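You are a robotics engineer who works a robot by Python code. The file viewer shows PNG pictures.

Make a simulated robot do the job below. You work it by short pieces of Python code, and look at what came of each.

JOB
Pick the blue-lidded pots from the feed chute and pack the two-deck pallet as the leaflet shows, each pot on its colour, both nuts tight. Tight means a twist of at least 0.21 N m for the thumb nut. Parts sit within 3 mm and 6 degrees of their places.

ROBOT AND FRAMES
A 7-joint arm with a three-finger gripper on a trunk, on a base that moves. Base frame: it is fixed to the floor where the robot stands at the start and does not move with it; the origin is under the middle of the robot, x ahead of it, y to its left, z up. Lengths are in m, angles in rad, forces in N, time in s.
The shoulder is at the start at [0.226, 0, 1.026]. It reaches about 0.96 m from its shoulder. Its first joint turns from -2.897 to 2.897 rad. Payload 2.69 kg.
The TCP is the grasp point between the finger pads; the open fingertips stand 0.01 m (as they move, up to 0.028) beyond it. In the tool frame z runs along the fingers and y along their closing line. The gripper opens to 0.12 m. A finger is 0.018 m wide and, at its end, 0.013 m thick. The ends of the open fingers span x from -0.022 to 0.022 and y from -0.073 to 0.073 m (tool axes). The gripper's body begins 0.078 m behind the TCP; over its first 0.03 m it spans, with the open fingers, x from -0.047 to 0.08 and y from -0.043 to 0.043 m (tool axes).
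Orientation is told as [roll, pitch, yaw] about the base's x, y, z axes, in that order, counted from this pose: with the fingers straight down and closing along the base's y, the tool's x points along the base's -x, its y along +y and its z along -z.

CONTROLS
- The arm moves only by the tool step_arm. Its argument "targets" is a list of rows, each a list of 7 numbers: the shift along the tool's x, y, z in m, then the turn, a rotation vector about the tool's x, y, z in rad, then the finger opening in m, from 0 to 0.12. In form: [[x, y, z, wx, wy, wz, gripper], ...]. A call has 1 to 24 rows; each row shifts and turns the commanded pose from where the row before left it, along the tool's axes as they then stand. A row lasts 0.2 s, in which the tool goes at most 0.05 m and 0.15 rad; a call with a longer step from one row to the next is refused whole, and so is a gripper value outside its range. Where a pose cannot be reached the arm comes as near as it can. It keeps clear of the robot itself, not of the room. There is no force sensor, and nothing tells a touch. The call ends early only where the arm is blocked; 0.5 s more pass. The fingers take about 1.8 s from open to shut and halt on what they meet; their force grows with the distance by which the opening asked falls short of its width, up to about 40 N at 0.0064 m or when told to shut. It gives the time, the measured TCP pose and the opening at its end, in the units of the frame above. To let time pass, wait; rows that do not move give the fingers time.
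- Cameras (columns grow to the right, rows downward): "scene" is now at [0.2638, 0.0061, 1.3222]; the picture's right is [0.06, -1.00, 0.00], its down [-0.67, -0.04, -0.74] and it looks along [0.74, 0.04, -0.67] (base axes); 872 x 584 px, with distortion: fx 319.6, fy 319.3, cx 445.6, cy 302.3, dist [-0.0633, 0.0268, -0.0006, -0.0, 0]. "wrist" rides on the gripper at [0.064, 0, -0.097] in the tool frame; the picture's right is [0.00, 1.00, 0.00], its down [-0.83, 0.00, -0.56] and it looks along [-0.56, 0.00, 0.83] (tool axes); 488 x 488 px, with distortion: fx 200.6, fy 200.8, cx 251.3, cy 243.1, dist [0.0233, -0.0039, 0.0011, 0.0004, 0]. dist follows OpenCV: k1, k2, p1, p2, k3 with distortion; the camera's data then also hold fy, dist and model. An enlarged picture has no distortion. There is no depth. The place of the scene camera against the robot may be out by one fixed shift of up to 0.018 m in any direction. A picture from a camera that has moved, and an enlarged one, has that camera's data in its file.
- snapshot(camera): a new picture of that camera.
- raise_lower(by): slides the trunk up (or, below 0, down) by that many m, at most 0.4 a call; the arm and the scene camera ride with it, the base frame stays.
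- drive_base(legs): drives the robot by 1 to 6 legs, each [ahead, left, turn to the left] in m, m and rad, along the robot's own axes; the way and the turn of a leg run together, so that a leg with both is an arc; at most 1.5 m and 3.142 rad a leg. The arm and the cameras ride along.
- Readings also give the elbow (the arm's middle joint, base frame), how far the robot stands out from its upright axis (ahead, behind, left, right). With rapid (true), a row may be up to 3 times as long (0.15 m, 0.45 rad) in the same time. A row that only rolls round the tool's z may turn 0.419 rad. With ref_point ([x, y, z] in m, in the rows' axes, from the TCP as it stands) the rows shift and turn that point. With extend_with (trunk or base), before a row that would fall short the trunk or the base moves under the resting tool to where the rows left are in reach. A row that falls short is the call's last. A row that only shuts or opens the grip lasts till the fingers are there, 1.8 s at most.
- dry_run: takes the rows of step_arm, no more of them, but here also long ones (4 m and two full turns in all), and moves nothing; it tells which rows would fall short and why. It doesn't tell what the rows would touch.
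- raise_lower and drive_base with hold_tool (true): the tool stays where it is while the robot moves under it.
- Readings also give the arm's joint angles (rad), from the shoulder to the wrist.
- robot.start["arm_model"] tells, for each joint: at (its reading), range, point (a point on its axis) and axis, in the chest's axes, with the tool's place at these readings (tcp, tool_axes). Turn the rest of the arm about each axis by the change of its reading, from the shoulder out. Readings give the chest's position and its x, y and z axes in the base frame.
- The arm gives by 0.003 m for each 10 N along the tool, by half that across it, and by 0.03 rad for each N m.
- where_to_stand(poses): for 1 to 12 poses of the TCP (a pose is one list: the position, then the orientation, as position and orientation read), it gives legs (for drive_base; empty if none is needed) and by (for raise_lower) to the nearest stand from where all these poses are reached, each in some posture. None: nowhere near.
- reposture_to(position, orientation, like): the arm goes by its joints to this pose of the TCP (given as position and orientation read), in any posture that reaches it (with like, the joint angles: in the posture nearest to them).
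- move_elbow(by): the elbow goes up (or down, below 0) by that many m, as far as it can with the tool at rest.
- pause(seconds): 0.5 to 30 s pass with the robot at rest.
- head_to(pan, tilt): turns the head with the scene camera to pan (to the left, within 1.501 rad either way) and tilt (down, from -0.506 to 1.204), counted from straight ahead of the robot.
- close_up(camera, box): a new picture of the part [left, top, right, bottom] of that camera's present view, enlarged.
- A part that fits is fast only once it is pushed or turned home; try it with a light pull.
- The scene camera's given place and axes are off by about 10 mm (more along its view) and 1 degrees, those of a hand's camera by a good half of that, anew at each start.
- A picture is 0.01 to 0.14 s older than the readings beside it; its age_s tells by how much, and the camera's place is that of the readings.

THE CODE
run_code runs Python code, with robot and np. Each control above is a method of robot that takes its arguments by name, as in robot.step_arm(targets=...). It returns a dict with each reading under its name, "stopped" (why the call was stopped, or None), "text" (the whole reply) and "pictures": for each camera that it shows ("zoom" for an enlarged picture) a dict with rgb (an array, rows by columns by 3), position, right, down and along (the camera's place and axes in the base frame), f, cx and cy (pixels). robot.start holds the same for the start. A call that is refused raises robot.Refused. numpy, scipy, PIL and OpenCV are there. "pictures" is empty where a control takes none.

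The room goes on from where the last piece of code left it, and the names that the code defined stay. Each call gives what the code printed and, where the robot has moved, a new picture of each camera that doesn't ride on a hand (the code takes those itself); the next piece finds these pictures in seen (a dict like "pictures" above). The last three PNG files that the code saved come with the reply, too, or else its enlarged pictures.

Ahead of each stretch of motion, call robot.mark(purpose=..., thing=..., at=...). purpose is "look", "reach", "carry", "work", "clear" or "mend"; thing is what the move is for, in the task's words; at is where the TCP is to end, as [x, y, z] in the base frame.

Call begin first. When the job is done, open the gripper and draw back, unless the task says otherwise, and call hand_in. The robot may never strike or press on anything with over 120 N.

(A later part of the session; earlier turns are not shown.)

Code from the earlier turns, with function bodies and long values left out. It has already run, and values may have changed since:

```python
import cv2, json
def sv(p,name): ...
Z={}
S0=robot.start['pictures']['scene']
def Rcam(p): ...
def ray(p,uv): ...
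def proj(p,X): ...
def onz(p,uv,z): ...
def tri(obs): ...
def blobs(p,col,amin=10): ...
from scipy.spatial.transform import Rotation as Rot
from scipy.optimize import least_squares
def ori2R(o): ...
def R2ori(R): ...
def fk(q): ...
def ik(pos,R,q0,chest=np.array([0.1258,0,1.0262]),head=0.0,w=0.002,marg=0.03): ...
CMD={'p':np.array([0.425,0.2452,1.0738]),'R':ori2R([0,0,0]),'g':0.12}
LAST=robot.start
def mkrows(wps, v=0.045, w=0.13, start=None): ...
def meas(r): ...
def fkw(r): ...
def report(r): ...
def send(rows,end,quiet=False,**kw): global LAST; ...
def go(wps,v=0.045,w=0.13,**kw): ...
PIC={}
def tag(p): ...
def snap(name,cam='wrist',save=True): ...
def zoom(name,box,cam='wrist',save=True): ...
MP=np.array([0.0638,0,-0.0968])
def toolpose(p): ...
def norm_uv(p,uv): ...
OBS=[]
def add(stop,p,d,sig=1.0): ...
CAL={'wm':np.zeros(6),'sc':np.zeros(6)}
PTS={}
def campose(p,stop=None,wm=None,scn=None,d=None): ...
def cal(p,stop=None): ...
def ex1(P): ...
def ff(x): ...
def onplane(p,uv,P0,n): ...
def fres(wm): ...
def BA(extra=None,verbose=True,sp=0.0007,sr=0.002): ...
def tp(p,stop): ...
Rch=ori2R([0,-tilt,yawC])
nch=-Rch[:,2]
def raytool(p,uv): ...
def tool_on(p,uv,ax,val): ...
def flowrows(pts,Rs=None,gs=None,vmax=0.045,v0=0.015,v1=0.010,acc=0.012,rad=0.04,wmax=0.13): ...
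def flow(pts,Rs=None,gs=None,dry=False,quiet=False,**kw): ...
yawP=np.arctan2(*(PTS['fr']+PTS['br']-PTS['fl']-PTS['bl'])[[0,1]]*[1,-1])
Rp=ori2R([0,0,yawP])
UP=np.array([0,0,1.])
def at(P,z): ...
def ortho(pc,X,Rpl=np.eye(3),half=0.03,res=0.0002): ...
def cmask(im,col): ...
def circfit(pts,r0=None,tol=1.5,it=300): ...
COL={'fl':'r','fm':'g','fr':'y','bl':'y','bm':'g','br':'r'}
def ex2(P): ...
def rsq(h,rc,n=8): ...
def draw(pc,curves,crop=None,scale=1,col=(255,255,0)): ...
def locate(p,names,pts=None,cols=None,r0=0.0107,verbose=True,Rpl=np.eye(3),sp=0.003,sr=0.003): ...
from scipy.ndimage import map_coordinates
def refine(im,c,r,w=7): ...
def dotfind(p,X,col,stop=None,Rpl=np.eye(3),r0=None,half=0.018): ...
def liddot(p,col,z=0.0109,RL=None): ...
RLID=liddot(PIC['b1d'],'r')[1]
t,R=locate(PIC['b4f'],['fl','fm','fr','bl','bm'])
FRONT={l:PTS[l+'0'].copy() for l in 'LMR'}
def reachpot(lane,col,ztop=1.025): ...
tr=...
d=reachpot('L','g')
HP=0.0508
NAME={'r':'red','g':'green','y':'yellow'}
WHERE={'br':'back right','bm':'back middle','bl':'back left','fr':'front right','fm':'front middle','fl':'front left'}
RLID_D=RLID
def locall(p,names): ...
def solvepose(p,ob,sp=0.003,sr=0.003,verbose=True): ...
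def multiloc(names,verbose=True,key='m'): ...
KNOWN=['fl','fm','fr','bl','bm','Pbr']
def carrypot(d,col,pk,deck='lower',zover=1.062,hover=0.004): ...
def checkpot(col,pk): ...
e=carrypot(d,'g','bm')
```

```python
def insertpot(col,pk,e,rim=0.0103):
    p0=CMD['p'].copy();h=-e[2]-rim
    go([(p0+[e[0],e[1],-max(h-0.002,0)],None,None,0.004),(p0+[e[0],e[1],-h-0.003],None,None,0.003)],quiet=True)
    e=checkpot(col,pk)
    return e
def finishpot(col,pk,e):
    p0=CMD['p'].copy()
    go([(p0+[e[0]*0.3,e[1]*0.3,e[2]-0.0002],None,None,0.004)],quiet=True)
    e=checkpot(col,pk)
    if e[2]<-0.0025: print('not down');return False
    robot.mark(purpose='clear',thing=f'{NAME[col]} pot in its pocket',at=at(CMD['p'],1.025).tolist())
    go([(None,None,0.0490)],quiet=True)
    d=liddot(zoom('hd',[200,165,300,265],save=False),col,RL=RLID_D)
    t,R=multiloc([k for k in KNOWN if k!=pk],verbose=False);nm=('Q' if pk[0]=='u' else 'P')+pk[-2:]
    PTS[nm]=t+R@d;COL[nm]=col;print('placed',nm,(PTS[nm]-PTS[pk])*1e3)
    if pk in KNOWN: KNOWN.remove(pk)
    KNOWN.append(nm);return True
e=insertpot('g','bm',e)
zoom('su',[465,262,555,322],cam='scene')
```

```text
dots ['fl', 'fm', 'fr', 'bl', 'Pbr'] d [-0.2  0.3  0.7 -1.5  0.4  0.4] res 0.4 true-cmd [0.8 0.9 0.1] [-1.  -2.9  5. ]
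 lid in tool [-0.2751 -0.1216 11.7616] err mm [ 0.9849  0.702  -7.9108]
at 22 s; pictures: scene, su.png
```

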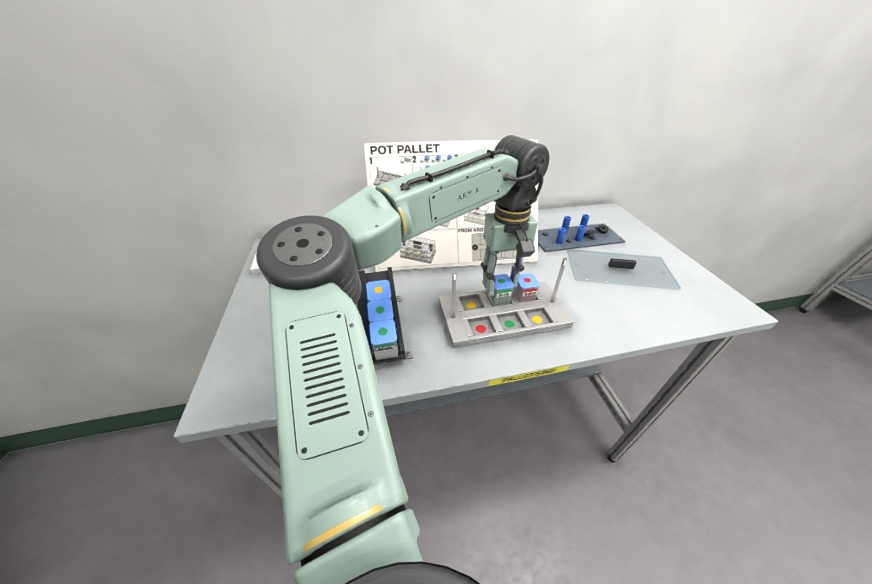

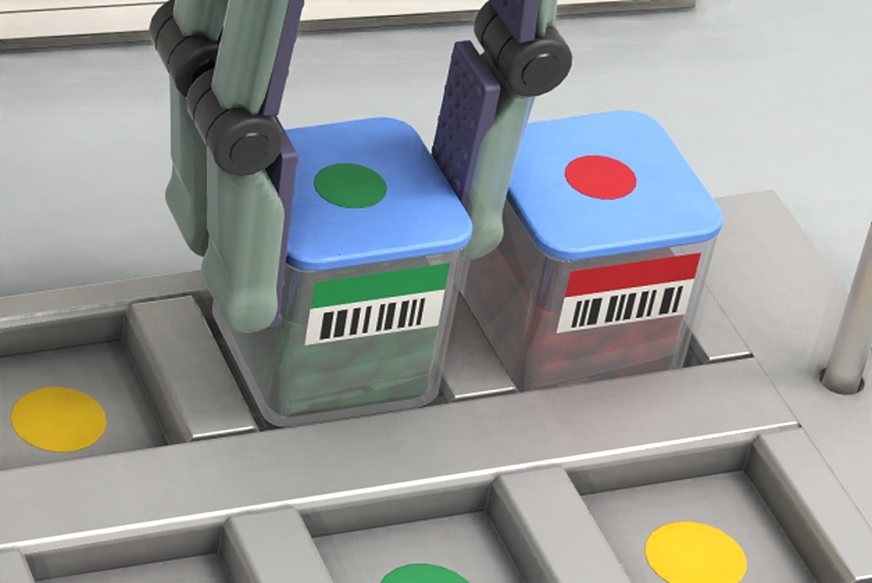

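```python
ok=finishpot('g','bm',e)
zoom('su',[465,262,555,322],cam='scene')
```

```text
dots ['fl', 'fm', 'fr', 'bl', 'Pbr'] d [-0.3  0.3  0.9 -0.7 -0.2  0.5] res 0.4 true-cmd [ 0.5 -0.   0.4] [-0.1 -3.3  4.5]
 lid in tool [-0.2691 -0.1204 11.7504] err mm [ 1.01    1.2987 -0.0231]
placed Pbm [-1.1089 -1.1647 50.5926]
at 23 s; pictures: scene, su.png
```

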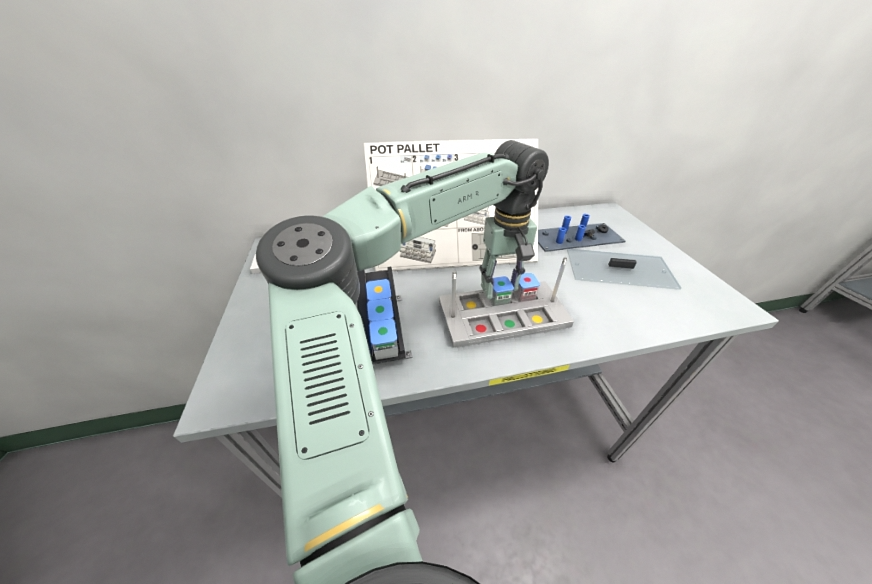

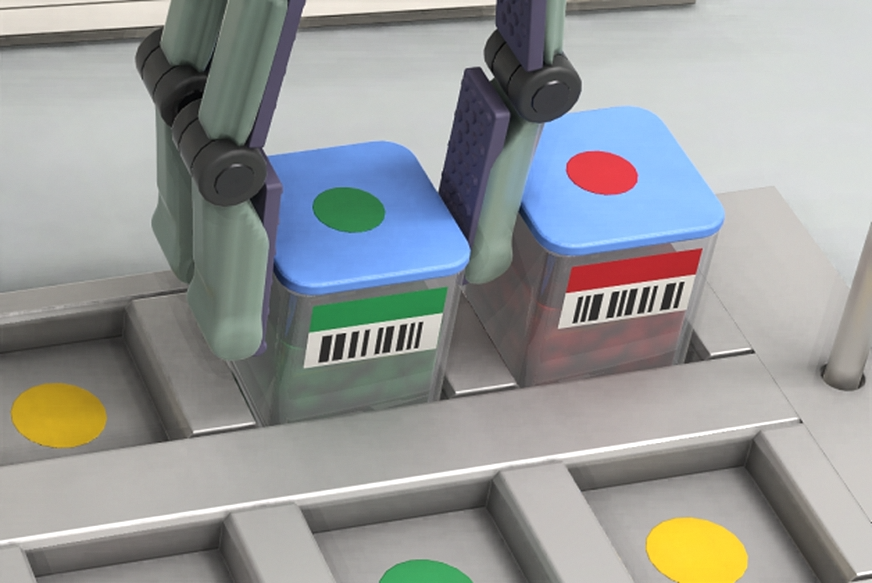

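```python
STAT=[]
def checkpot(col,pk):
    global TC
    d=liddot(zoom('hd',[200,165,300,265],save=False),col,RL=RLID_D)
    t,R=multiloc([k for k in KNOWN if k!=pk]);e=PTS[pk]-(t+R@(d+[0,0,HP]));print(' lid in tool',d*1e3,'err mm',e*1e3)
    TC=t-CMD['p'];STAT.append((CMD['p'].copy(),TC.copy(),LAST['joint angles'],LAST['clock']))
    return e
def placepot(col,pk,e,rim=0.0103,rho=0.4):
    p0=CMD['p'].copy();c=e+(1-rho)*TC;h=-c[2]-rim
    go([(p0+[c[0],c[1],-max(h-0.002,0)],None,None,0.004),(p0+[c[0],c[1],-h-0.002],None,None,0.004),(p0+c+[0,0,-0.0003],None,None,0.0045)],quiet=True)
    e=checkpot(col,pk)
    if e[2]<-0.0025: print('not down');return False
    robot.mark(purpose='clear',thing=f'{NAME[col]} pot in its pocket',at=at(CMD['p'],CMD['p'][2]+0.1).tolist())
    go([(None,None,0.0490)],quiet=True)
    d=liddot(zoom('hd',[200,165,300,265],save=False),col,RL=RLID_D)
    t,R=multiloc([k for k in KNOWN if k!=pk],verbose=False);nm=('Q' if pk[0]=='u' else 'P')+pk[-2:]
    PTS[nm]=t+R@d;COL[nm]=col;print('placed',nm,(PTS[nm]-PTS[pk])*1e3)
    if pk in KNOWN: KNOWN.remove(pk)
    KNOWN.append(nm);return True
d=reachpot('M','y')
assert abs(d[0])<0.004 and abs(d[1])<0.0025 and abs(d[2]-0.011)<0.004
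e=carrypot(d,'y','bl')
sv(PIC['m'],'m.png');zoom('su',[435,262,535,330],cam='scene')
```

```text
t 26.5 stop None pos [0.6094 0.1764 0.9386] ori [-0.002, -0.212, 0.277] open 0.0525 
  meas-cmd mm [0.3 0.  0.1] mrad [-2.1  0.4  1.2] fk-cmd [-0.1  1.4  0.5] [-1.7  2.1  2.2] 
  q [-1.552, 1.7, 1.232, 2.168, -1.703, -1.646, -0.923] elbow [0.2686, 0.3548, 1.0867]
lid in tool [ 0.4458 -0.0207 11.2087]
grip 0.0432
t 31.0 stop None pos [ 0.7835 -0.0435  0.9312] ori [-0.003, 0.001, 0.276] open 0.0432 
  meas-cmd mm [-0.1 -1.3 -1.8] mrad [-3.2  0.1  0.3] fk-cmd [-0.5  1.   0.5] [-2.2 -1.  -0.5] 
  q [-0.7, 1.854, 1.51, 1.494, -1.85, -1.648, -1.089] elbow [0.5144, 0.1953, 1.1326]
 dots ['fl', 'fm', 'fr', 'Pbr', 'Pbm'] d [ 0.4  0.4 -0.  -0.4 -0.5 -0.1] res 0.3 true-cmd [ 0.2  0.  -0.9] [-3.2 -0.6  1.2]
 lid in tool [ 0.3465 -0.1262 11.4371] err mm [ -0.4116   0.2732 -13.1811]
at 31 s; pictures: scene, pk.png, m.png, su.png
```

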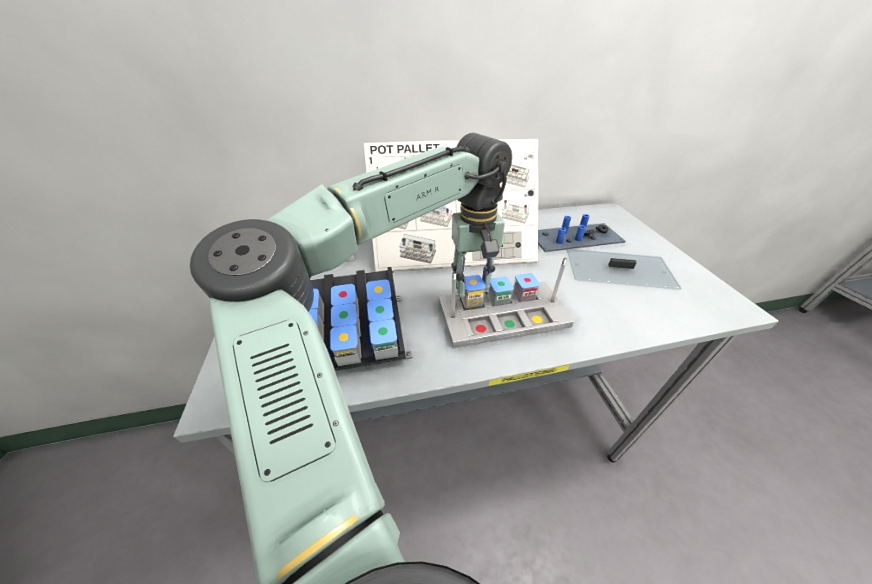

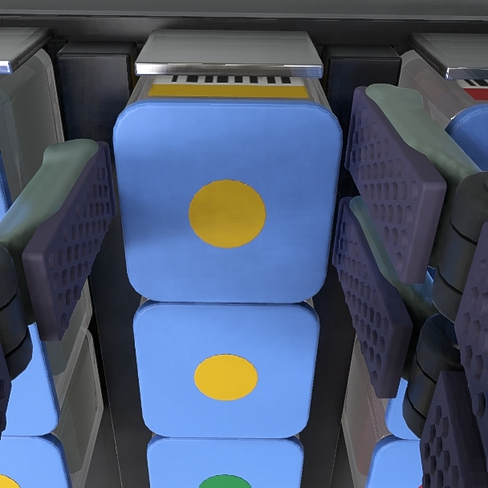

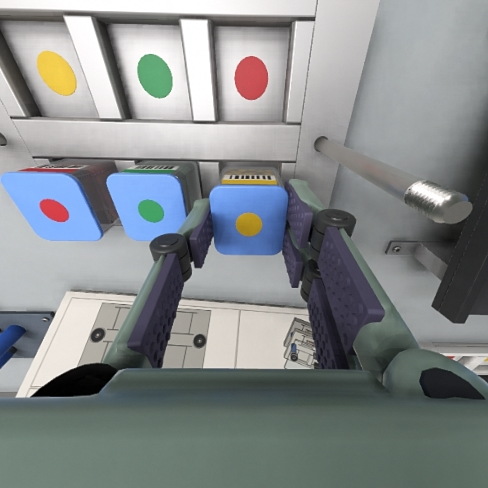

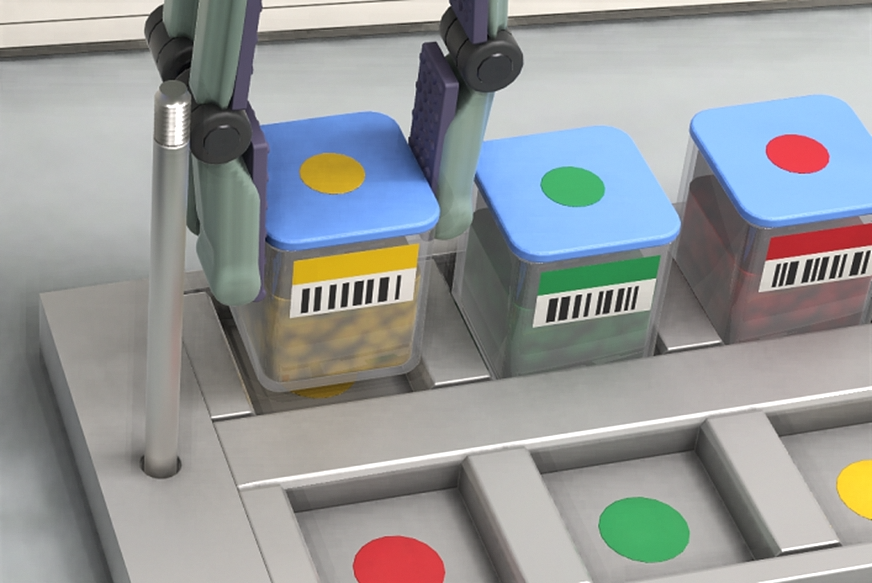

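```python
PIC['c1']=PIC['m'];zoom('c1r',[300,110,488,298])
for o in PIC['c1']['ob']:
    if o[0][0]!='P': OBS.append(('c1',PIC['c1'],o[0],o[1],0.6/600))
assert placepot('y','bl',e)
d=reachpot('M','y')
assert abs(d[0])<0.004 and abs(d[1])<0.0025 and abs(d[2]-0.011)<0.004
e=carrypot(d,'y','fr')
sv(PIC['m'],'m.png');zoom('su',[470,270,580,345],cam='scene');sv(PIC['c1r'],'c1r.png')
```

```text
dots ['fl', 'fm', 'fr', 'Pbr', 'Pbm'] d [ 0.4 -0.2  0.2  0.3 -1.3 -0.3] res 0.3 true-cmd [ 1.6 -0.9  0. ] [-3.4  0.5  1. ]
 lid in tool [ 0.3486 -0.1276 11.4347] err mm [-1.4599  0.8795 -0.1019]
placed Pbl [ 1.1572 -0.3986 50.8098]
t 35.7 stop None pos [0.6093 0.1766 0.9387] ori [-0.001, -0.209, 0.274] open 0.0522 
  meas-cmd mm [0.2 0.2 0.2] mrad [-2.   3.5 -1.6] fk-cmd [0.3 0.4 0.3] [-0.7  1.2 -1.1] 
  q [-1.562, 1.74, 1.239, 2.162, -1.731, -1.616, -0.913] elbow [0.2633, 0.3523, 1.0929]
lid in tool [-0.1753 -1.3179 10.7048]
grip 0.043
t 40.7 stop None pos [ 0.7486 -0.1807  0.9347] ori [0.001, -0.002, 0.278] open 0.043 
  meas-cmd mm [0.9 0.4 2.3] mrad [ 1.5 -1.7  2.3] fk-cmd [2.1 1.6 1.9] [ 0.9 -1.5  2.2] 
  q [-0.456, 1.857, 1.499, 1.517, -1.852, -1.655, -1.361] elbow [0.5478, 0.1183, 1.1302]
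 dots ['fl', 'fm', 'Pbr', 'Pbl'] d [-0.5  0.1  0.1 -1.1 -1.6  1.8] res 0.7 true-cmd [1.4 1.  1.9] [ 0.1 -2.7  5.3]
 lid in tool [-0.1934 -0.1266 11.2266] err mm [ -1.5748  -0.9367 -15.6383]
at 41 s; pictures: scene, m.png, su.png, c1r.png
```

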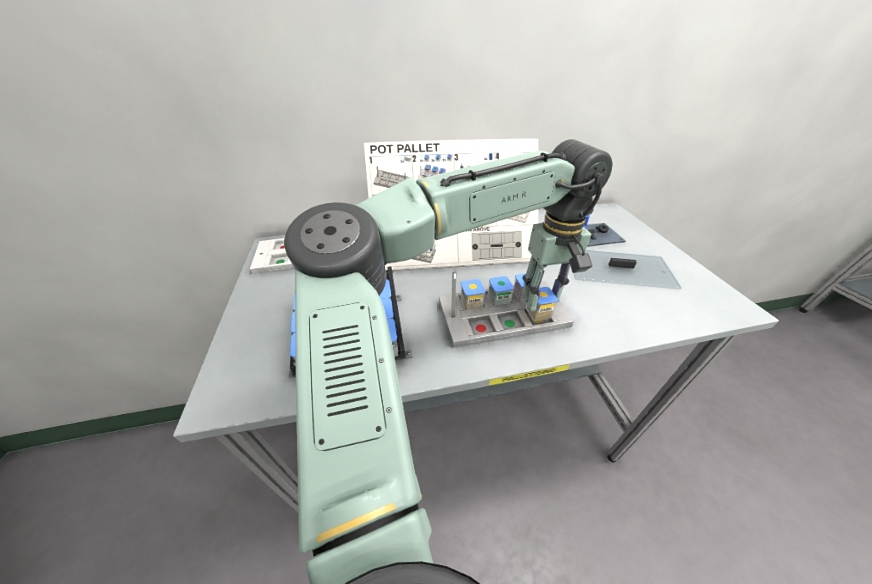

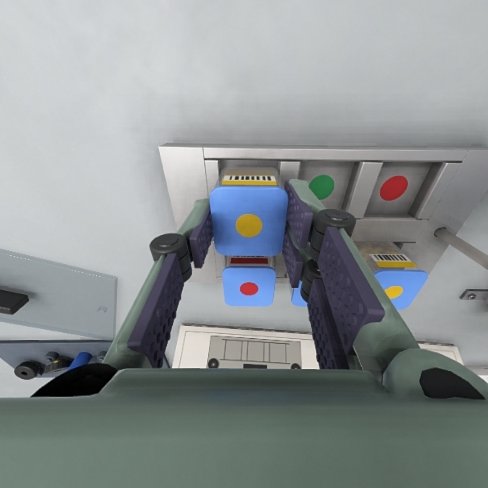

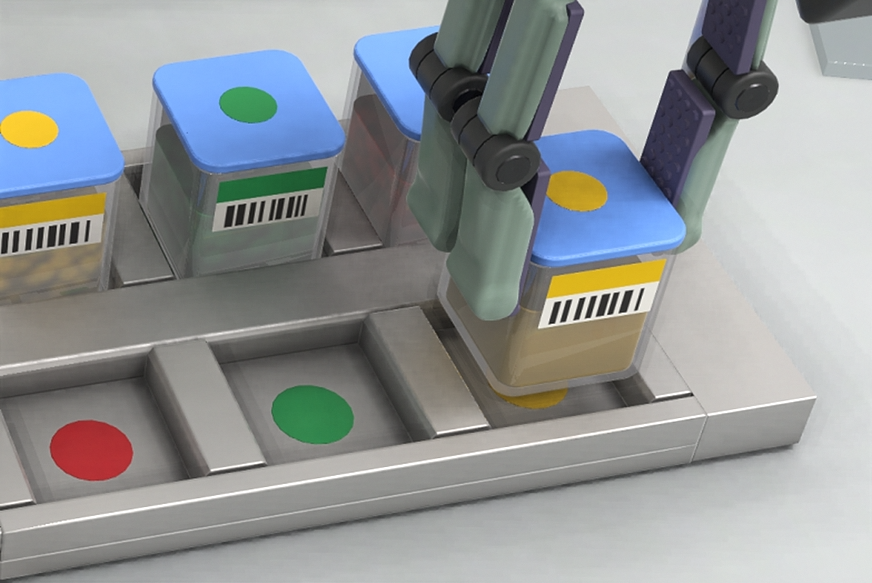

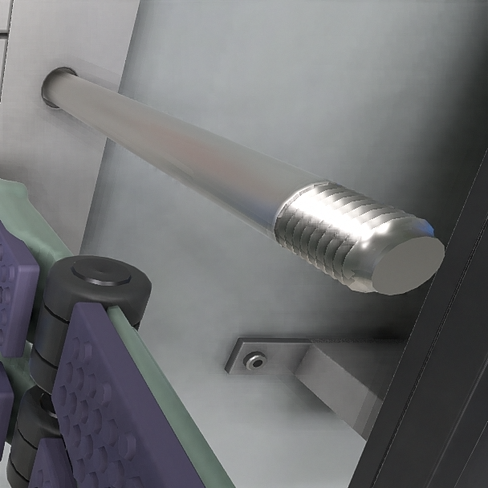

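```python
PIC['d1']=PIC['m'];zoom('d1t',[0,245,130,385])
assert placepot('y','fr',e)
d=reachpot('R','g')
assert abs(d[0])<0.004 and abs(d[1])<0.0025 and abs(d[2]-0.011)<0.004
e=carrypot(d,'g','fm')
sv(PIC['m'],'m.png');zoom('su',[460,270,570,345],cam='scene');sv(PIC['d1t'],'d1t.png')
```

```text
dots ['fl', 'fm', 'Pbr', 'Pbl'] d [-0.3  0.6 -0.1  0.2 -0.5 -0. ] res 0.7 true-cmd [ 1.2 -0.2  0.7] [ 0.2 -5.   3.9]
 lid in tool [-0.1981 -0.1269 11.2321] err mm [-0.7605  0.5844  0.3033]
placed Pfr [ 0.3566 -0.6586 50.5439]
t 45.7 stop None pos [0.6269 0.1109 0.9406] ori [0.004, -0.214, 0.272] open 0.0523 
  meas-cmd mm [-0.3 -2.1  2.1] mrad [ 4.1  0.  -2.5] fk-cmd [ 0.  -0.7  1.1] [ 2.6 -1.6 -1.8] 
  q [-1.386, 1.717, 1.223, 2.189, -1.7, -1.67, -1.105] elbow [0.3211, 0.3415, 1.0914]
lid in tool [-1.0759  0.4742 12.9125]
grip 0.0437
t 50.0 stop None pos [ 0.7312 -0.1224  0.9349] ori [0.002, -0.003, 0.276] open 0.0437 
  meas-cmd mm [ 1.3 -0.7  0.3] mrad [ 2.7 -2.3  0.3] fk-cmd [ 2.2  0.2 -1. ] [ 1.7 -1.8 -0.7] 
  q [-0.627, 1.873, 1.477, 1.656, -1.878, -1.635, -1.328] elbow [0.5256, 0.1721, 1.1356]
 dots ['fl', 'Pbm', 'Pfr'] d [-0.5  0.2  0.1 -0.6 -0.2  0.9] res 0.2 true-cmd [ 1.7 -0.3 -0.4] [ 1.8 -1.8  2.2]
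 lid in tool [-0.9738 -0.1175 13.0186] err mm [ -1.6974   0.2994 -13.7834]
at 50 s; pictures: scene, m.png, su.png, d1t.png
```

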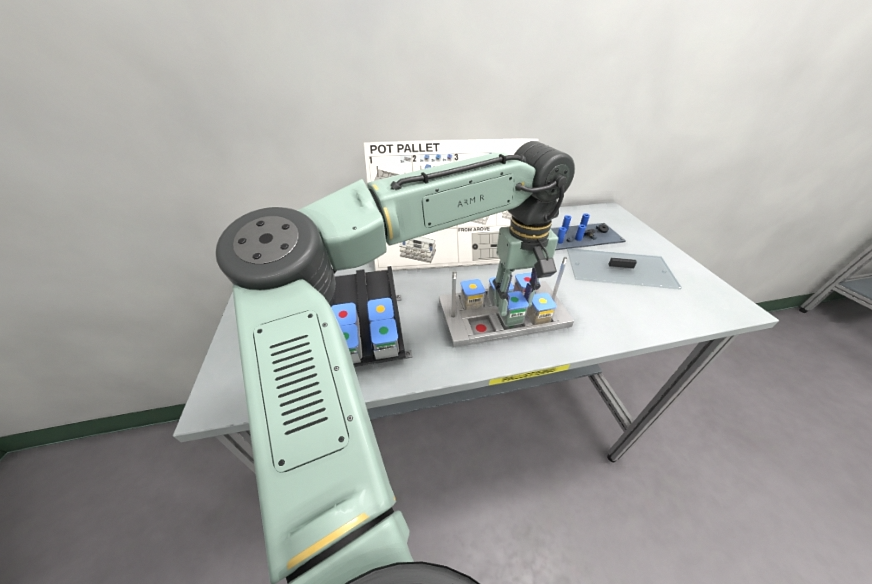

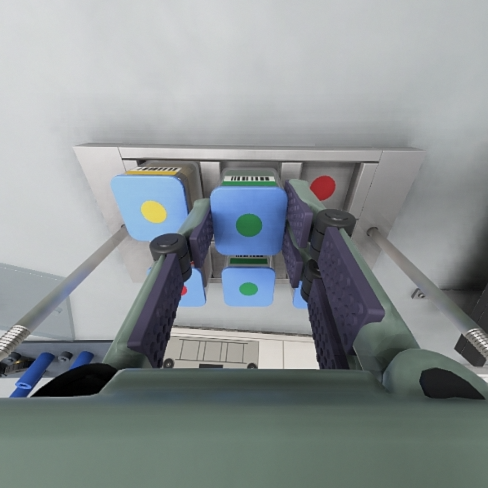

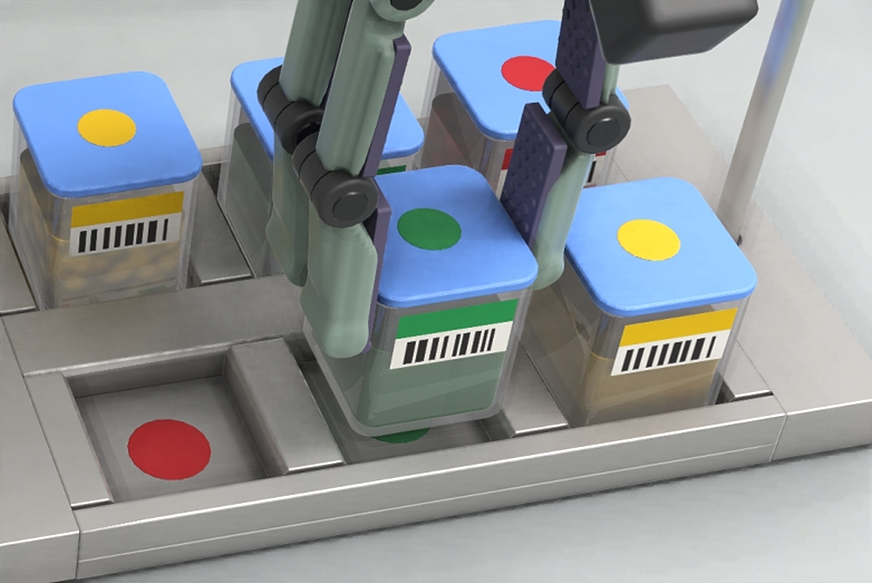

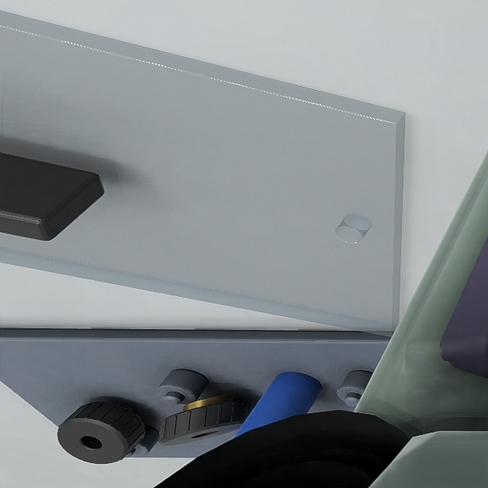

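```python
MEAN=np.array([0.0008,0.0001,0.0001])
def placepot(col,pk,e,rim=0.0103,rho=0.45):
    p0=CMD['p'].copy();c=e+(1-rho)*(TC-MEAN);h=-c[2]-rim
    go([(p0+[c[0],c[1],-max(h-0.002,0)],None,None,0.004),(p0+[c[0],c[1],-h-0.002],None,None,0.004),(p0+c+[0,0,-0.0003],None,None,0.0045)],quiet=True)
    e=checkpot(col,pk)
    if e[2]<-0.0025: print('not down');return False
    robot.mark(purpose='clear',thing=f'{NAME[col]} pot in its pocket',at=at(CMD['p'],CMD['p'][2]+0.1).tolist())
    go([(None,None,0.0490)],quiet=True)
    d=liddot(zoom('hd',[200,165,300,265],save=False),col,RL=RLID_D)
    t,R=multiloc([k for k in KNOWN if k!=pk],verbose=False);nm=('Q' if pk[0]=='u' else 'P')+pk[-2:]
    PTS[nm]=t+R@d;COL[nm]=col;print('placed',nm,(PTS[nm]-PTS[pk])*1e3)
    if pk in KNOWN: KNOWN.remove(pk)
    KNOWN.append(nm);return True
assert placepot('g','fm',e)
d=reachpot('L','r')
assert abs(d[0])<0.004 and abs(d[1])<0.0025 and abs(d[2]-0.011)<0.004
zoom('e1d',[150,280,350,380])
e=carrypot(d,'r','fl')
sv(PIC['m'],'m.png');zoom('su',[435,270,545,350],cam='scene')
```

```text
dots ['fl', 'Pbm', 'Pfr'] d [-0.6  0.   1.  -0.7  0.3  1.3] res 0.3 true-cmd [1.6 0.9 0.5] [ 2.2 -2.2  2. ]
 lid in tool [-0.9742 -0.1195 13.0217] err mm [-0.4891 -1.0251 -0.3597]
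placed Pfm [ 0.2799  0.9196 50.5188]
t 55.2 stop None pos [0.5905 0.2401 0.9387] ori [-0.002, -0.213, 0.272] open 0.0527 
  meas-cmd mm [-0.7  0.3  0.2] mrad [-1.9 -0.6 -3.8] fk-cmd [-0.1 -0.5  0.5] [-1.9 -2.  -2. ] 
  q [-1.684, 1.682, 1.223, 2.115, -1.707, -1.646, -0.735] elbow [0.218, 0.359, 1.0759]
lid in tool [-0.5672 -2.8086 11.7797]
Traceback (most recent call last):
  File "code35", line 16, in <module>
    assert abs(d[0])<0.004 and abs(d[1])<0.0025 and abs(d[2]-0.011)<0.004
           ^^^^^^^^^^^^^^^^^^^^^^^^^^^^^^^^^^^^^^^^^^^^^^^^^^^^^^^^^^^^^^
AssertionError
at 55 s; pictures: scene, pk.png
```

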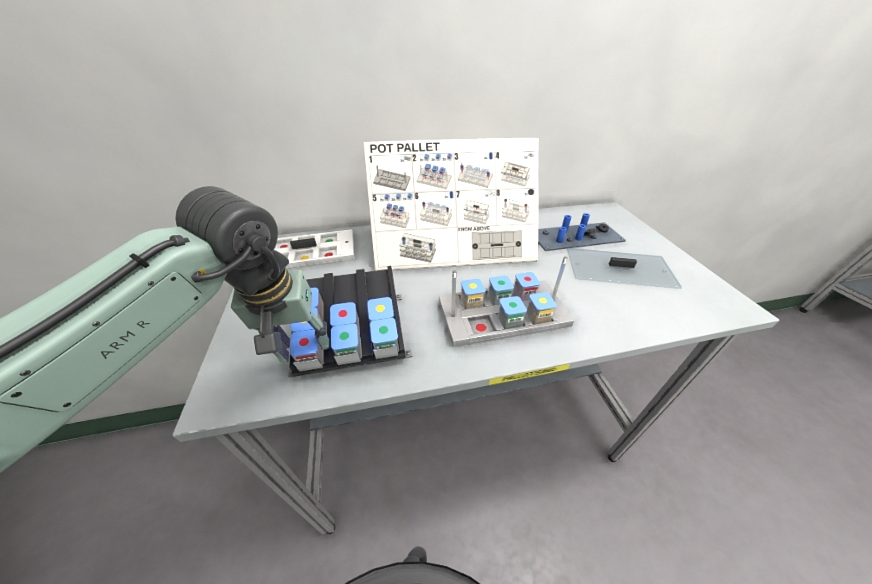

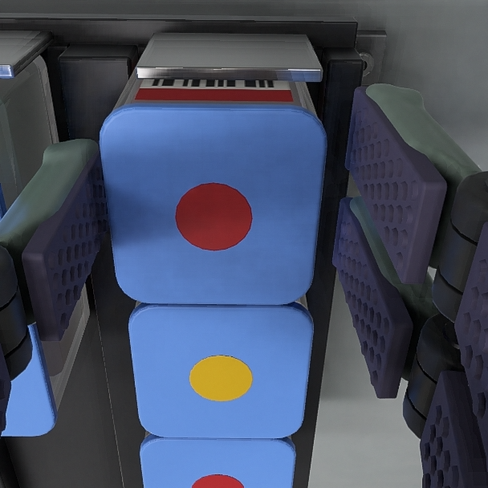

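```python
e=carrypot(d,'r','fl')
sv(PIC['m'],'m.png');zoom('su',[435,270,545,350],cam='scene')
```

```text
grip 0.0433
t 59.8 stop None pos [ 0.716  -0.0621  0.9339] ori [-0.002, 0.0, 0.28] open 0.0433 
  meas-cmd mm [ 2.6 -0.   0.5] mrad [-1.9 -0.5  4.3] fk-cmd [ 1.2 -0.2  0.1] [-1.2  0.4  2.8] 
  q [-0.799, 1.885, 1.461, 1.763, -1.901, -1.613, -1.267] elbow [0.4899, 0.2184, 1.144]
 dots ['Pbr', 'Pbl', 'Pfr', 'Pfm'] d [-0.4  0.7  1.2 -1.4 -0.5  1.2] res 0.2 true-cmd [1.5 0.2 1.1] [-3.2 -0.6  6.6]
 lid in tool [-0.8017 -0.1257 11.7097] err mm [ -1.8433   0.0394 -15.4556]
at 60 s; pictures: scene, m.png, su.png
```

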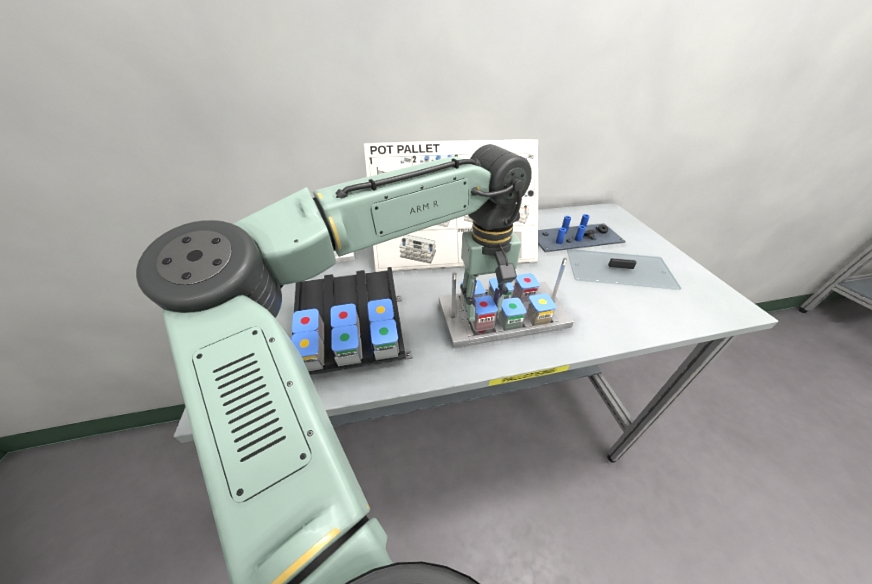

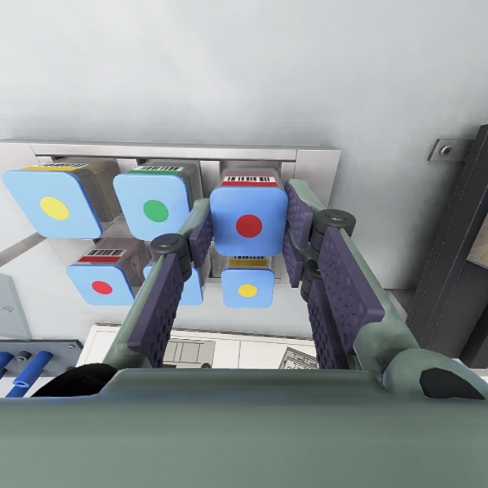

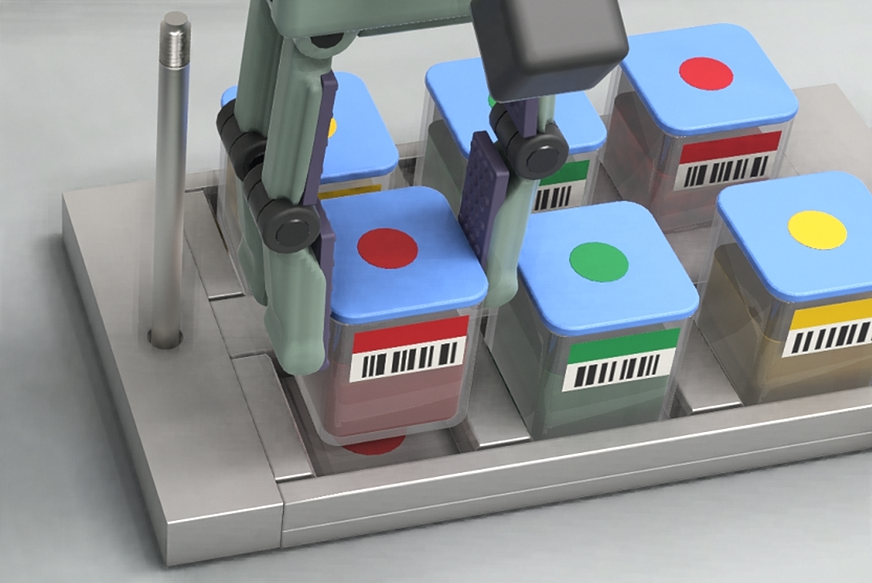

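```python
assert placepot('r','fl',e)
add('c1',PIC['c1r'],{'tipL':(409,265),'footL':(61,87)},2)
add('d1',PIC['d1t'],{'n2':(91,443),'covL':(351,232)},2)
for o in PIC['d1']['ob']:
    if o[0][0]!='P': OBS.append(('d1',PIC['d1'],o[0],o[1],0.6/600))
OLD={k:v.copy() for k,v in PTS.items()};OLDCAL={k:v.copy() for k,v in CAL.items()}
BA(ex2)
for k in ['L0','R0','fl','br','footL','footR','tipL','tipR','c1b','s1','s2','s4','n1','n2','covL','dL','dR']: print(k,PTS[k],((PTS[k]-OLD[k])*1e3).round(1))
for k in ['fl','fm','fr','bl','bm','br']: PTS['P'+k]=OLD['P'+k]+PTS[k]-OLD[k]
ZT=PTS['c1b'][2]
ps=cal(S0,'S0')
TF=Rot.from_euler('z',yawP).as_matrix()
def uvz(X): return TF.T@X
for uv in [(175,435),(778,321),(618,204)]: X=onz(ps,uv,ZT);print('table',X,uvz(X))
pl=cal(dict(robot.start['pictures']['scene'],cam='scene'),'S0')
for uv in [(376,268),(538,262)]: X=onz(ps,uv,ZT);print('leaf',X,uvz(X))
print('leaf top R',tri([(ps,(538,139)),(cal(PIC['a1'],'a1'),(17,398))]))
print('leaf bot R',tri([(ps,(538,262)),(cal(PIC['a1'],'a1'),(59,260))]))
for k in ['L0','R0','fl','br','tipL','tipR','s1','s2','s4','n1','n2','covL','dL','dR']: print(k,uvz(PTS[k]))
X=onz(cal(Z['small'],'S0'),(724,404),PTS['covL'][2]);print('covR',X,uvz(X),np.linalg.norm(X-PTS['covL']))
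X=onz(cal(Z['tray'],'S0'),(150,115),PTS['s4'][2]);print('s3',X,uvz(X))
```

```text
dots ['Pbr', 'Pbl', 'Pfr', 'Pfm'] d [-0.1  0.9  0.2 -0.1 -1.   0.7] res 0.3 true-cmd [0.2 0.5 0.9] [-3.6 -1.5  5.4]
 lid in tool [-0.7984 -0.1278 11.6968] err mm [ 0.8992 -0.3524 -0.1051]
placed Pfl [-1.1479  0.5272 50.858 ]
rms 0.286533551761331 wm [ -6.5   0.6   3.7  -0.4   0.1 -13.1] +- [0.5 0.3 0.8 1.6 2.2 1.8] sc [17.8 -5.2 -4.3  2.1  5.8 -5.9]
  S0 [-0.1 -0.   0.1 -0.  -0.1 -0. ]
  S1 [ 0.1 -0.  -0.1 -0.1  0.1 -0. ]
  a1 [-0.1 -0.2  0.6  0.7 -0.4  0.5]
  a2 [ 0.3  0.  -0.4 -0.   0.7 -0.3]
  a3 [-0.1  0.  -0.2 -0.   0.1  0.1]
  b1 [-0.3 -0.1  0.1 -0.4  0.4  0.6]
  c1 [ 0.4  0.3 -0.1  0.  -0.2 -0.3]
  d1 [-0.4 -0.1  0.  -0.3 -0.   0.7]
  w0 [ 0.1  0.   0.1 -0.1 -0.5 -0.4]
L0 [0.5933 0.2403 0.9278] [-0.1 -0.1  0.1]
R0 [0.6294 0.1136 0.9278] [-0.1 -0.1  0.1]
fl [ 0.714  -0.062   0.8566] [ 0.  -0.1  0.1]
br [ 0.8172 -0.1614  0.8567] [ 0.  -0.   0.1]
footL [ 0.7347 -0.004   0.8675] [-0.6  0.2  0.6]
footR [ 0.7959 -0.2191  0.8675] [-0.2  0.2  0.6]
tipL [ 0.7346 -0.0039  0.9802] [-0.7  0.2  0.6]
tipR [ 0.7958 -0.2193  0.9802] [-0.2  0.3  0.5]
c1b [ 0.667  -0.0077  0.8476] [-0.  -0.1  0.1]
s1 [ 1.0675 -0.2947  0.8963] [-0.2  0.1  0.2]
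s2 [ 1.0884 -0.3546  0.8955] [-0.   0.1  0.2]
s4 [ 1.141  -0.3777  0.9045] [-0.1  0.1  0.2]
n1 [ 1.1112 -0.3866  0.8706] [0.  0.1 0.2]
n2 [ 1.1385 -0.4398  0.8692] [0.1 0.1 0.2]
covL [ 0.9651 -0.3199  0.8543] [ 1.5 -0.9 -1.2]
dL [0.9374 0.5101 0.8663] [-0.8 -0.5  0.2]
dR [1.0032 0.2969 0.8662] [-0.6 -0.2  0.2]
table [0.4594 0.4199 0.8476] [0.5564 0.279  0.8476]
table [ 0.7832 -0.7235  0.8476] [ 0.5567 -0.9094  0.8476]
table [ 1.3587 -0.5682  0.8476] [ 1.1527 -0.9166  0.8476]
leaf [0.9165 0.1991 0.8476] [ 0.9361 -0.0579  0.8476]
leaf [ 0.9722 -0.2203  0.8476] [ 0.8756 -0.4767  0.8476]
leaf top R (array([ 1.1469, -0.2067,  1.0919]), [0.014379956100210452, 0.014379956100210404])
leaf bot R (array([ 0.9705, -0.2193,  0.8509]), [0.0017466027158786295, 0.001746602715878395])
L0 [0.6363 0.0697 0.9278]
R0 [ 0.6365 -0.062   0.9278]
fl [ 0.6702 -0.254   0.8566]
br [ 0.7424 -0.3778  0.8567]
tipL [ 0.7058 -0.2038  0.9802]
tipR [ 0.7061 -0.4276  0.9802]
s1 [ 0.9469 -0.5741  0.8963]
s2 [ 0.9508 -0.6374  0.8955]
s4 [ 0.9951 -0.674   0.9045]
n1 [ 0.964  -0.6745  0.8706]
n2 [ 0.9758 -0.7331  0.8692]
covL [ 0.8416 -0.5705  0.8543]
dL [1.0409 0.2357 0.8663]
dR [1.0462 0.0126 0.8662]
covR [ 0.9486 -0.5426  0.8543] [ 0.7651 -0.7803  0.8543] 0.22330061753032393
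s3 [ 1.1247 -0.32    0.9045] [ 0.9951 -0.6141  0.9045]
at 62 s; pictures: scene, 231_zoom.png, 232_zoom.png, 233_zoom.png
```

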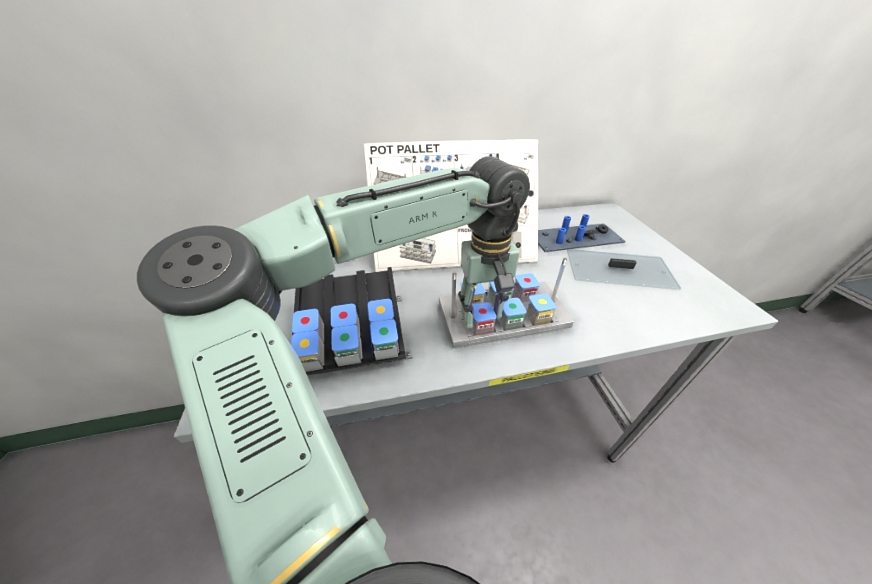

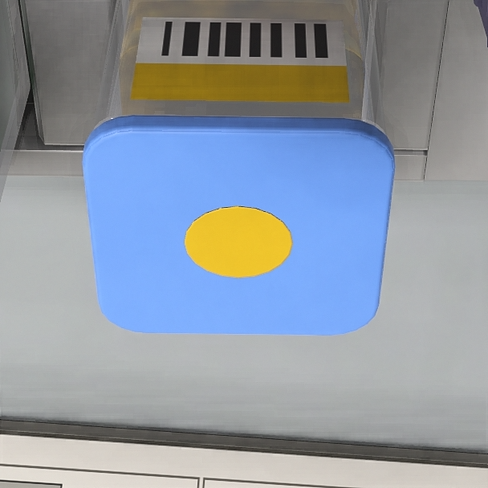

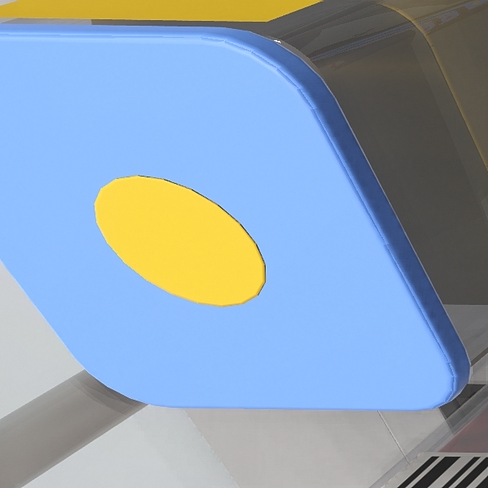

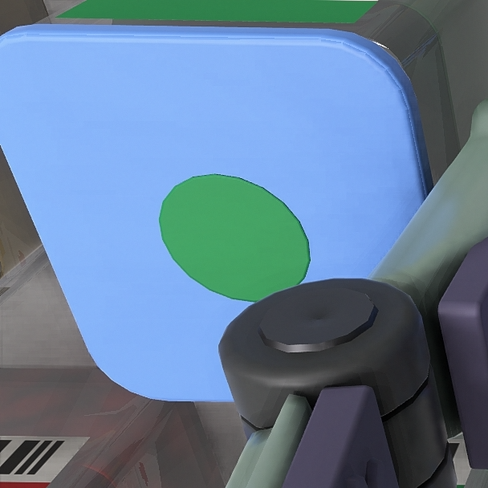

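```python
pz=dict(position=Z['base']['position'],right=Z['base']['right'],down=Z['base']['down'],along=Z['base']['along'],f=1253.2,cx=407.9,cy=690.4,cam='scene')
pzc=cal(pz,'S0');uvs=np.array([(82,53),(777,37),(771,527)]);pbase=cal(Z['chute'],'S0')
def leaf(x):
    c=np.array([x[0],x[1],ZT+0.006]);a=np.array([-np.sin(x[2]),np.cos(x[2]),0]);n=np.array([np.cos(x[2]),np.sin(x[2]),0]);up=n*np.sin(x[3])+UP*np.cos(x[3])
    return np.array([c+a*x[4]+up*x[5],c+up*x[5],c,c+a*x[4]])
def f(x):
    Q=leaf(x);return np.r_[(proj(pzc,Q[:3])-uvs).ravel(),(proj(cal(PIC['a1'],'a1'),Q[2])[0]-[59,260])*2,(proj(cal(PIC['c1'],'c1'),Q[2])[0]-[66,291])*2,(proj(ps,Q[3])[0]-[376,267])*1]
s=least_squares(f,[0.97,-0.22,0.13,0.3,0.42,0.3]);print(s.x,s.fun.round(1));LEAF=leaf(s.x);print(LEAF@TF)
# arm clearance for candidate stands
def segd(a,b,Q):
    best=9
    for P0,P1 in [(Q[1],Q[2]),(Q[0],Q[1]),(Q[0],Q[3])]:
        A=a+(b-a)*np.linspace(0,1,40)[:,None];B=P0+(P1-P0)*np.linspace(0,1,60)[:,None]
        best=min(best,np.linalg.norm(A[:,None]-B[None],axis=2).min())
    return best
def stand(su,sv_,hd):
    sh=TF@np.array([su,sv_,0]);h=yawP+hd;b=sh-0.2258*np.array([np.cos(h),np.sin(h),0]);return b,h,b+0.1258*np.array([np.cos(h),np.sin(h),0])+[0,0,1.0262]
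qn=np.array(LAST['joint angles'])
for su,sv_ in [(0.40,-0.48),(0.40,-0.54),(0.39,-0.58)]:
    b,h,ch=stand(su,sv_,0);print(su,sv_,b)
    for nm,X,R in [('s1',at(PTS['s1'],0.905),Rp),('s1up',at(PTS['s1'],0.99),Rp),('s4',at(PTS['s4'],1.0),Rp),('n2',at(PTS['n2'],0.885),Rp),('rodR',at(PTS['tipR'],1.05),Rp),('rodRlow',at(PTS['tipR'],0.93),Rp),('rodL',at(PTS['tipL'],1.05),Rp),('fr',at(PTS['fr'],0.98),Rp),('L0',PTS['L0']+nch*0.011,Rch),('L0up',PTS['L0']+nch*0.14,Rch)]:
        q,e_,P=ik(X,R,qn,ch,h);print('  ',nm,round(e_,4),q.round(2),'elbow',P[3]@TF,'leaf',round(segd(P[3],P[5],LEAF),3))
```

```text
[ 0.9688 -0.218   0.1608  0.5364  0.4218  0.3003] [ 0.3 -0.6  0.1  0.6  0.5 -0.3 -0.5 -0.4  0.8  0.6 -1.4  2.7]
[[ 1.0736 -0.072   1.1117]
 [ 1.0253 -0.4911  1.1117]
 [ 0.8729 -0.4735  0.8536]
 [ 0.9212 -0.0544  0.8536]]
0.4 -0.48 [ 0.2983 -0.4145  0.    ]
   s1 0.0 [-0.62  1.82  1.53  1.54 -1.82 -1.62 -0.93] elbow [ 0.7047 -0.3066  1.1155] leaf 0.116
   s1up 0.0 [-0.59  1.92  1.44  1.43 -1.9  -1.74 -0.89] elbow [ 0.6989 -0.3208  1.1535] leaf 0.159
   s4 0.0001 [-0.24  1.92  1.52  1.04 -1.85 -1.78 -0.84] elbow [ 0.7369 -0.4353  1.1502] leaf 0.182
   n2 0.0 [-0.19  1.77  1.61  1.19 -1.77 -1.61 -1.  ] elbow [ 0.7532 -0.4488  1.0977] leaf 0.172
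   rodR 0.0 [-1.3   1.82  0.91  2.15 -2.18 -1.94 -1.06] elbow [ 0.5193 -0.1565  1.1356] leaf 0.368
   rodRlow 0.0 [-1.38  1.73  1.18  2.36 -1.97 -1.72 -1.04] elbow [ 0.4985 -0.1393  1.0976] leaf 0.307
   rodL 0.0 [-1.7   1.81  1.05  1.86 -1.98 -1.98 -0.32] elbow [ 0.3867 -0.1338  1.1301] leaf 0.391
   fr 0.0 [-1.52  1.67  0.98  2.34 -2.07 -1.91 -0.94] elbow [ 0.4485 -0.1257  1.0811] leaf 0.374
   L0 0.0 [-1.94  1.68  1.32  1.4  -1.74 -1.65  0.51] elbow [ 0.3018 -0.1349  1.0727] leaf 0.469
   L0up 0.0001 [-1.9   1.81  1.14  1.21 -1.79 -1.87  0.57] elbow [ 0.3173 -0.1423  1.126 ] leaf 0.555
0.4 -0.54 [ 0.3146 -0.4722  0.    ]
   s1 0.0 [-0.74  1.81  1.52  1.57 -1.81 -1.62 -0.84] elbow [ 0.6812 -0.3301  1.1141] leaf 0.117
   s1up 0.0 [-0.72  1.91  1.42  1.46 -1.9  -1.75 -0.8 ] elbow [ 0.6775 -0.3444  1.151 ] leaf 0.16
   s4 0.0 [-0.38  1.92  1.5   1.14 -1.86 -1.78 -0.8 ] elbow [ 0.7262 -0.4468  1.1518] leaf 0.187
   n2 0.0 [-0.34  1.78  1.59  1.31 -1.78 -1.61 -0.97] elbow [ 0.7439 -0.4562  1.1007] leaf 0.178
   rodR 0.0 [-1.44  1.79  0.92  2.11 -2.14 -1.98 -0.87] elbow [ 0.4743 -0.2003  1.1258] leaf 0.368
   rodRlow 0.0 [-1.52  1.69  1.18  2.31 -1.93 -1.77 -0.85] elbow [ 0.4499 -0.1861  1.0823] leaf 0.307
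   rodL 0.0 [-1.72  1.82  1.1   1.72 -1.92 -1.98 -0.13] elbow [ 0.3783 -0.1948  1.1321] leaf 0.391
   fr 0.0 [-1.64  1.63  1.    2.27 -2.01 -1.96 -0.74] elbow [ 0.4064 -0.1806  1.0663] leaf 0.374
   L0 0.0001 [-1.83  1.71  1.38  1.09 -1.75 -1.64  0.7 ] elbow [ 0.3441 -0.1874  1.0845] leaf 0.469
   L0up 0.0001 [-1.77  1.89  1.29  0.86 -1.8  -1.84  0.8 ] elbow [ 0.3671 -0.2007  1.1474] leaf 0.555
0.39 -0.58 [ 0.3159 -0.5134  0.    ]
   s1 0.0 [-0.79  1.81  1.52  1.53 -1.8  -1.63 -0.75] elbow [ 0.6603 -0.3553  1.1119] leaf 0.117
   s1up 0.0 [-0.77  1.9   1.42  1.42 -1.88 -1.76 -0.71] elbow [ 0.6582 -0.3703  1.1484] leaf 0.161
   s4 0.0 [-0.44  1.92  1.5   1.12 -1.86 -1.78 -0.72] elbow [ 0.7105 -0.4674  1.1506] leaf 0.194
   n2 0.0 [-0.41  1.78  1.59  1.32 -1.78 -1.61 -0.91] elbow [ 0.727  -0.4713  1.1004] leaf 0.189
   rodR 0.0 [-1.5   1.8   0.96  2.04 -2.09 -1.98 -0.72] elbow [ 0.4428 -0.2367  1.1271] leaf 0.368
   rodRlow 0.0 [-1.58  1.69  1.21  2.24 -1.89 -1.78 -0.72] elbow [ 0.42   -0.2235  1.0799] leaf 0.307
   rodL 0.0 [-1.7   1.83  1.14  1.59 -1.86 -1.98 -0.01] elbow [ 0.3788 -0.2348  1.1338] leaf 0.391
   fr 0.0 [-1.68  1.64  1.04  2.19 -1.95 -1.96 -0.6 ] elbow [ 0.38   -0.2208  1.0675] leaf 0.374
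   L0 0.0001 [-1.68  1.74  1.44  0.78 -1.77 -1.64  0.86] elbow [ 0.3878 -0.2243  1.0921] leaf 0.469
   L0up 0.0006 [-1.5   1.94  1.47  0.33 -1.81 -1.85  1.07] elbow [ 0.4495 -0.2491  1.1597] leaf 0.546
at 62 s; pictures: none, as the robot has not moved
```

```python
def basepose(r):
    C=np.array(r['chest axes']).T;h=np.arctan2(C[1,0]-C[0,1],C[0,0]+C[1,1]);return np.array(r['chest position']),h
def Rz(a): return Rot.from_euler('z',a).as_matrix()
BASE={'c':np.array([0.1258,0.0,1.0262]),'h':0.0}
def drive_to(su,sv_,hd=0.0):
    global LAST
    b,h,ch=stand(su,sv_,hd);h0=BASE['h'];b0=BASE['c']-0.1258*np.array([np.cos(h0),np.sin(h0),0])
    th=h-h0;d=Rz(h0+th/2).T@(b-b0)/np.sinc(th/2/np.pi)
    r=robot.drive_base(legs=[[float(d[0]),float(d[1]),float(th)]]);LAST=r;print(r['text'])
    c1,h1=basepose(r);c1[2]=BASE['c'][2];dR=Rz(h1-h0)
    CMD['p']=c1+dR@(CMD['p']-BASE['c']);CMD['R']=dR@CMD['R'];BASE['c'],BASE['h']=c1,h1
    print('wanted',ch,h,'got',c1,h1);report(r);return r
robot.mark(purpose='clear',thing='red pot in its pocket',at=at(CMD['p'],1.04).tolist())
flow([at(CMD['p'],0.96),at(CMD['p'],1.04)],gs=[None,0.034],v0=0.012,v1=0.02)
snap('g1',save=False);zoom('g1s',[430,250,585,355],cam='scene')
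robot.mark(purpose='reach',thing='blue spacer sleeve on the parts tray',at=at(PTS['s1'],0.908).tolist())
drive_to(0.39,-0.48)
snap('g2')
```

```text
t 63.0 stop None pos [ 0.7135 -0.0604  1.0415] ori [-0.004, 0.0, 0.28] open 0.0338 
  meas-cmd mm [1.5 1.6 1.5] mrad [-3.8 -1.1  4.3] fk-cmd [1.5 0.5 1.2] [-4.6 -0.3  4.1] 
  q [-0.777, 2.014, 1.326, 1.606, -2.035, -1.772, -1.213] elbow [0.481, 0.2017, 1.1885]
clock: 67.2
position: [0.9912, -0.3001, 1.0414]
orientation: [-0.004, -0.001, 0.538]
opening: 0.0338
joint angles: [-0.777, 2.014, 1.326, 1.606, -2.033, -1.772, -1.211]
elbow: [0.7009, -0.1035, 1.1863]
trunk travel left (down, up): [-0.603, 0.01]
robot x, y, heading: [0.2848, -0.4178, 0.257]
stands out: [0.763, 0.306, 0.306, 0.306]
chest position: [0.4078, -0.3901, 1.0262]
chest axes: [[0.9667, 0.256, 0.0002], [-0.256, 0.9667, -0.0002], [-0.0003, 0.0002, 1.0]]
head pan, tilt: [0.056, 0.737]
wanted [ 0.4097 -0.3829  1.0262] 0.27568044088289373 got [ 0.4078 -0.3901  1.0262] 0.2588760898775477
t 67.2 stop None pos [ 0.9912 -0.3001  1.0414] ori [-0.004, -0.001, 0.538] open 0.0338 
  meas-cmd mm [ 0.9 -0.2  1.4] mrad [-2.9 -2.9  3.4] fk-cmd [0.8 0.8 1.7] [-2.9 -3.1  2.5] 
  q [-0.777, 2.014, 1.326, 1.606, -2.033, -1.772, -1.211] elbow [0.7009, -0.1035, 1.1863]
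at 67 s; pictures: scene, g1s.png, g2.png
```

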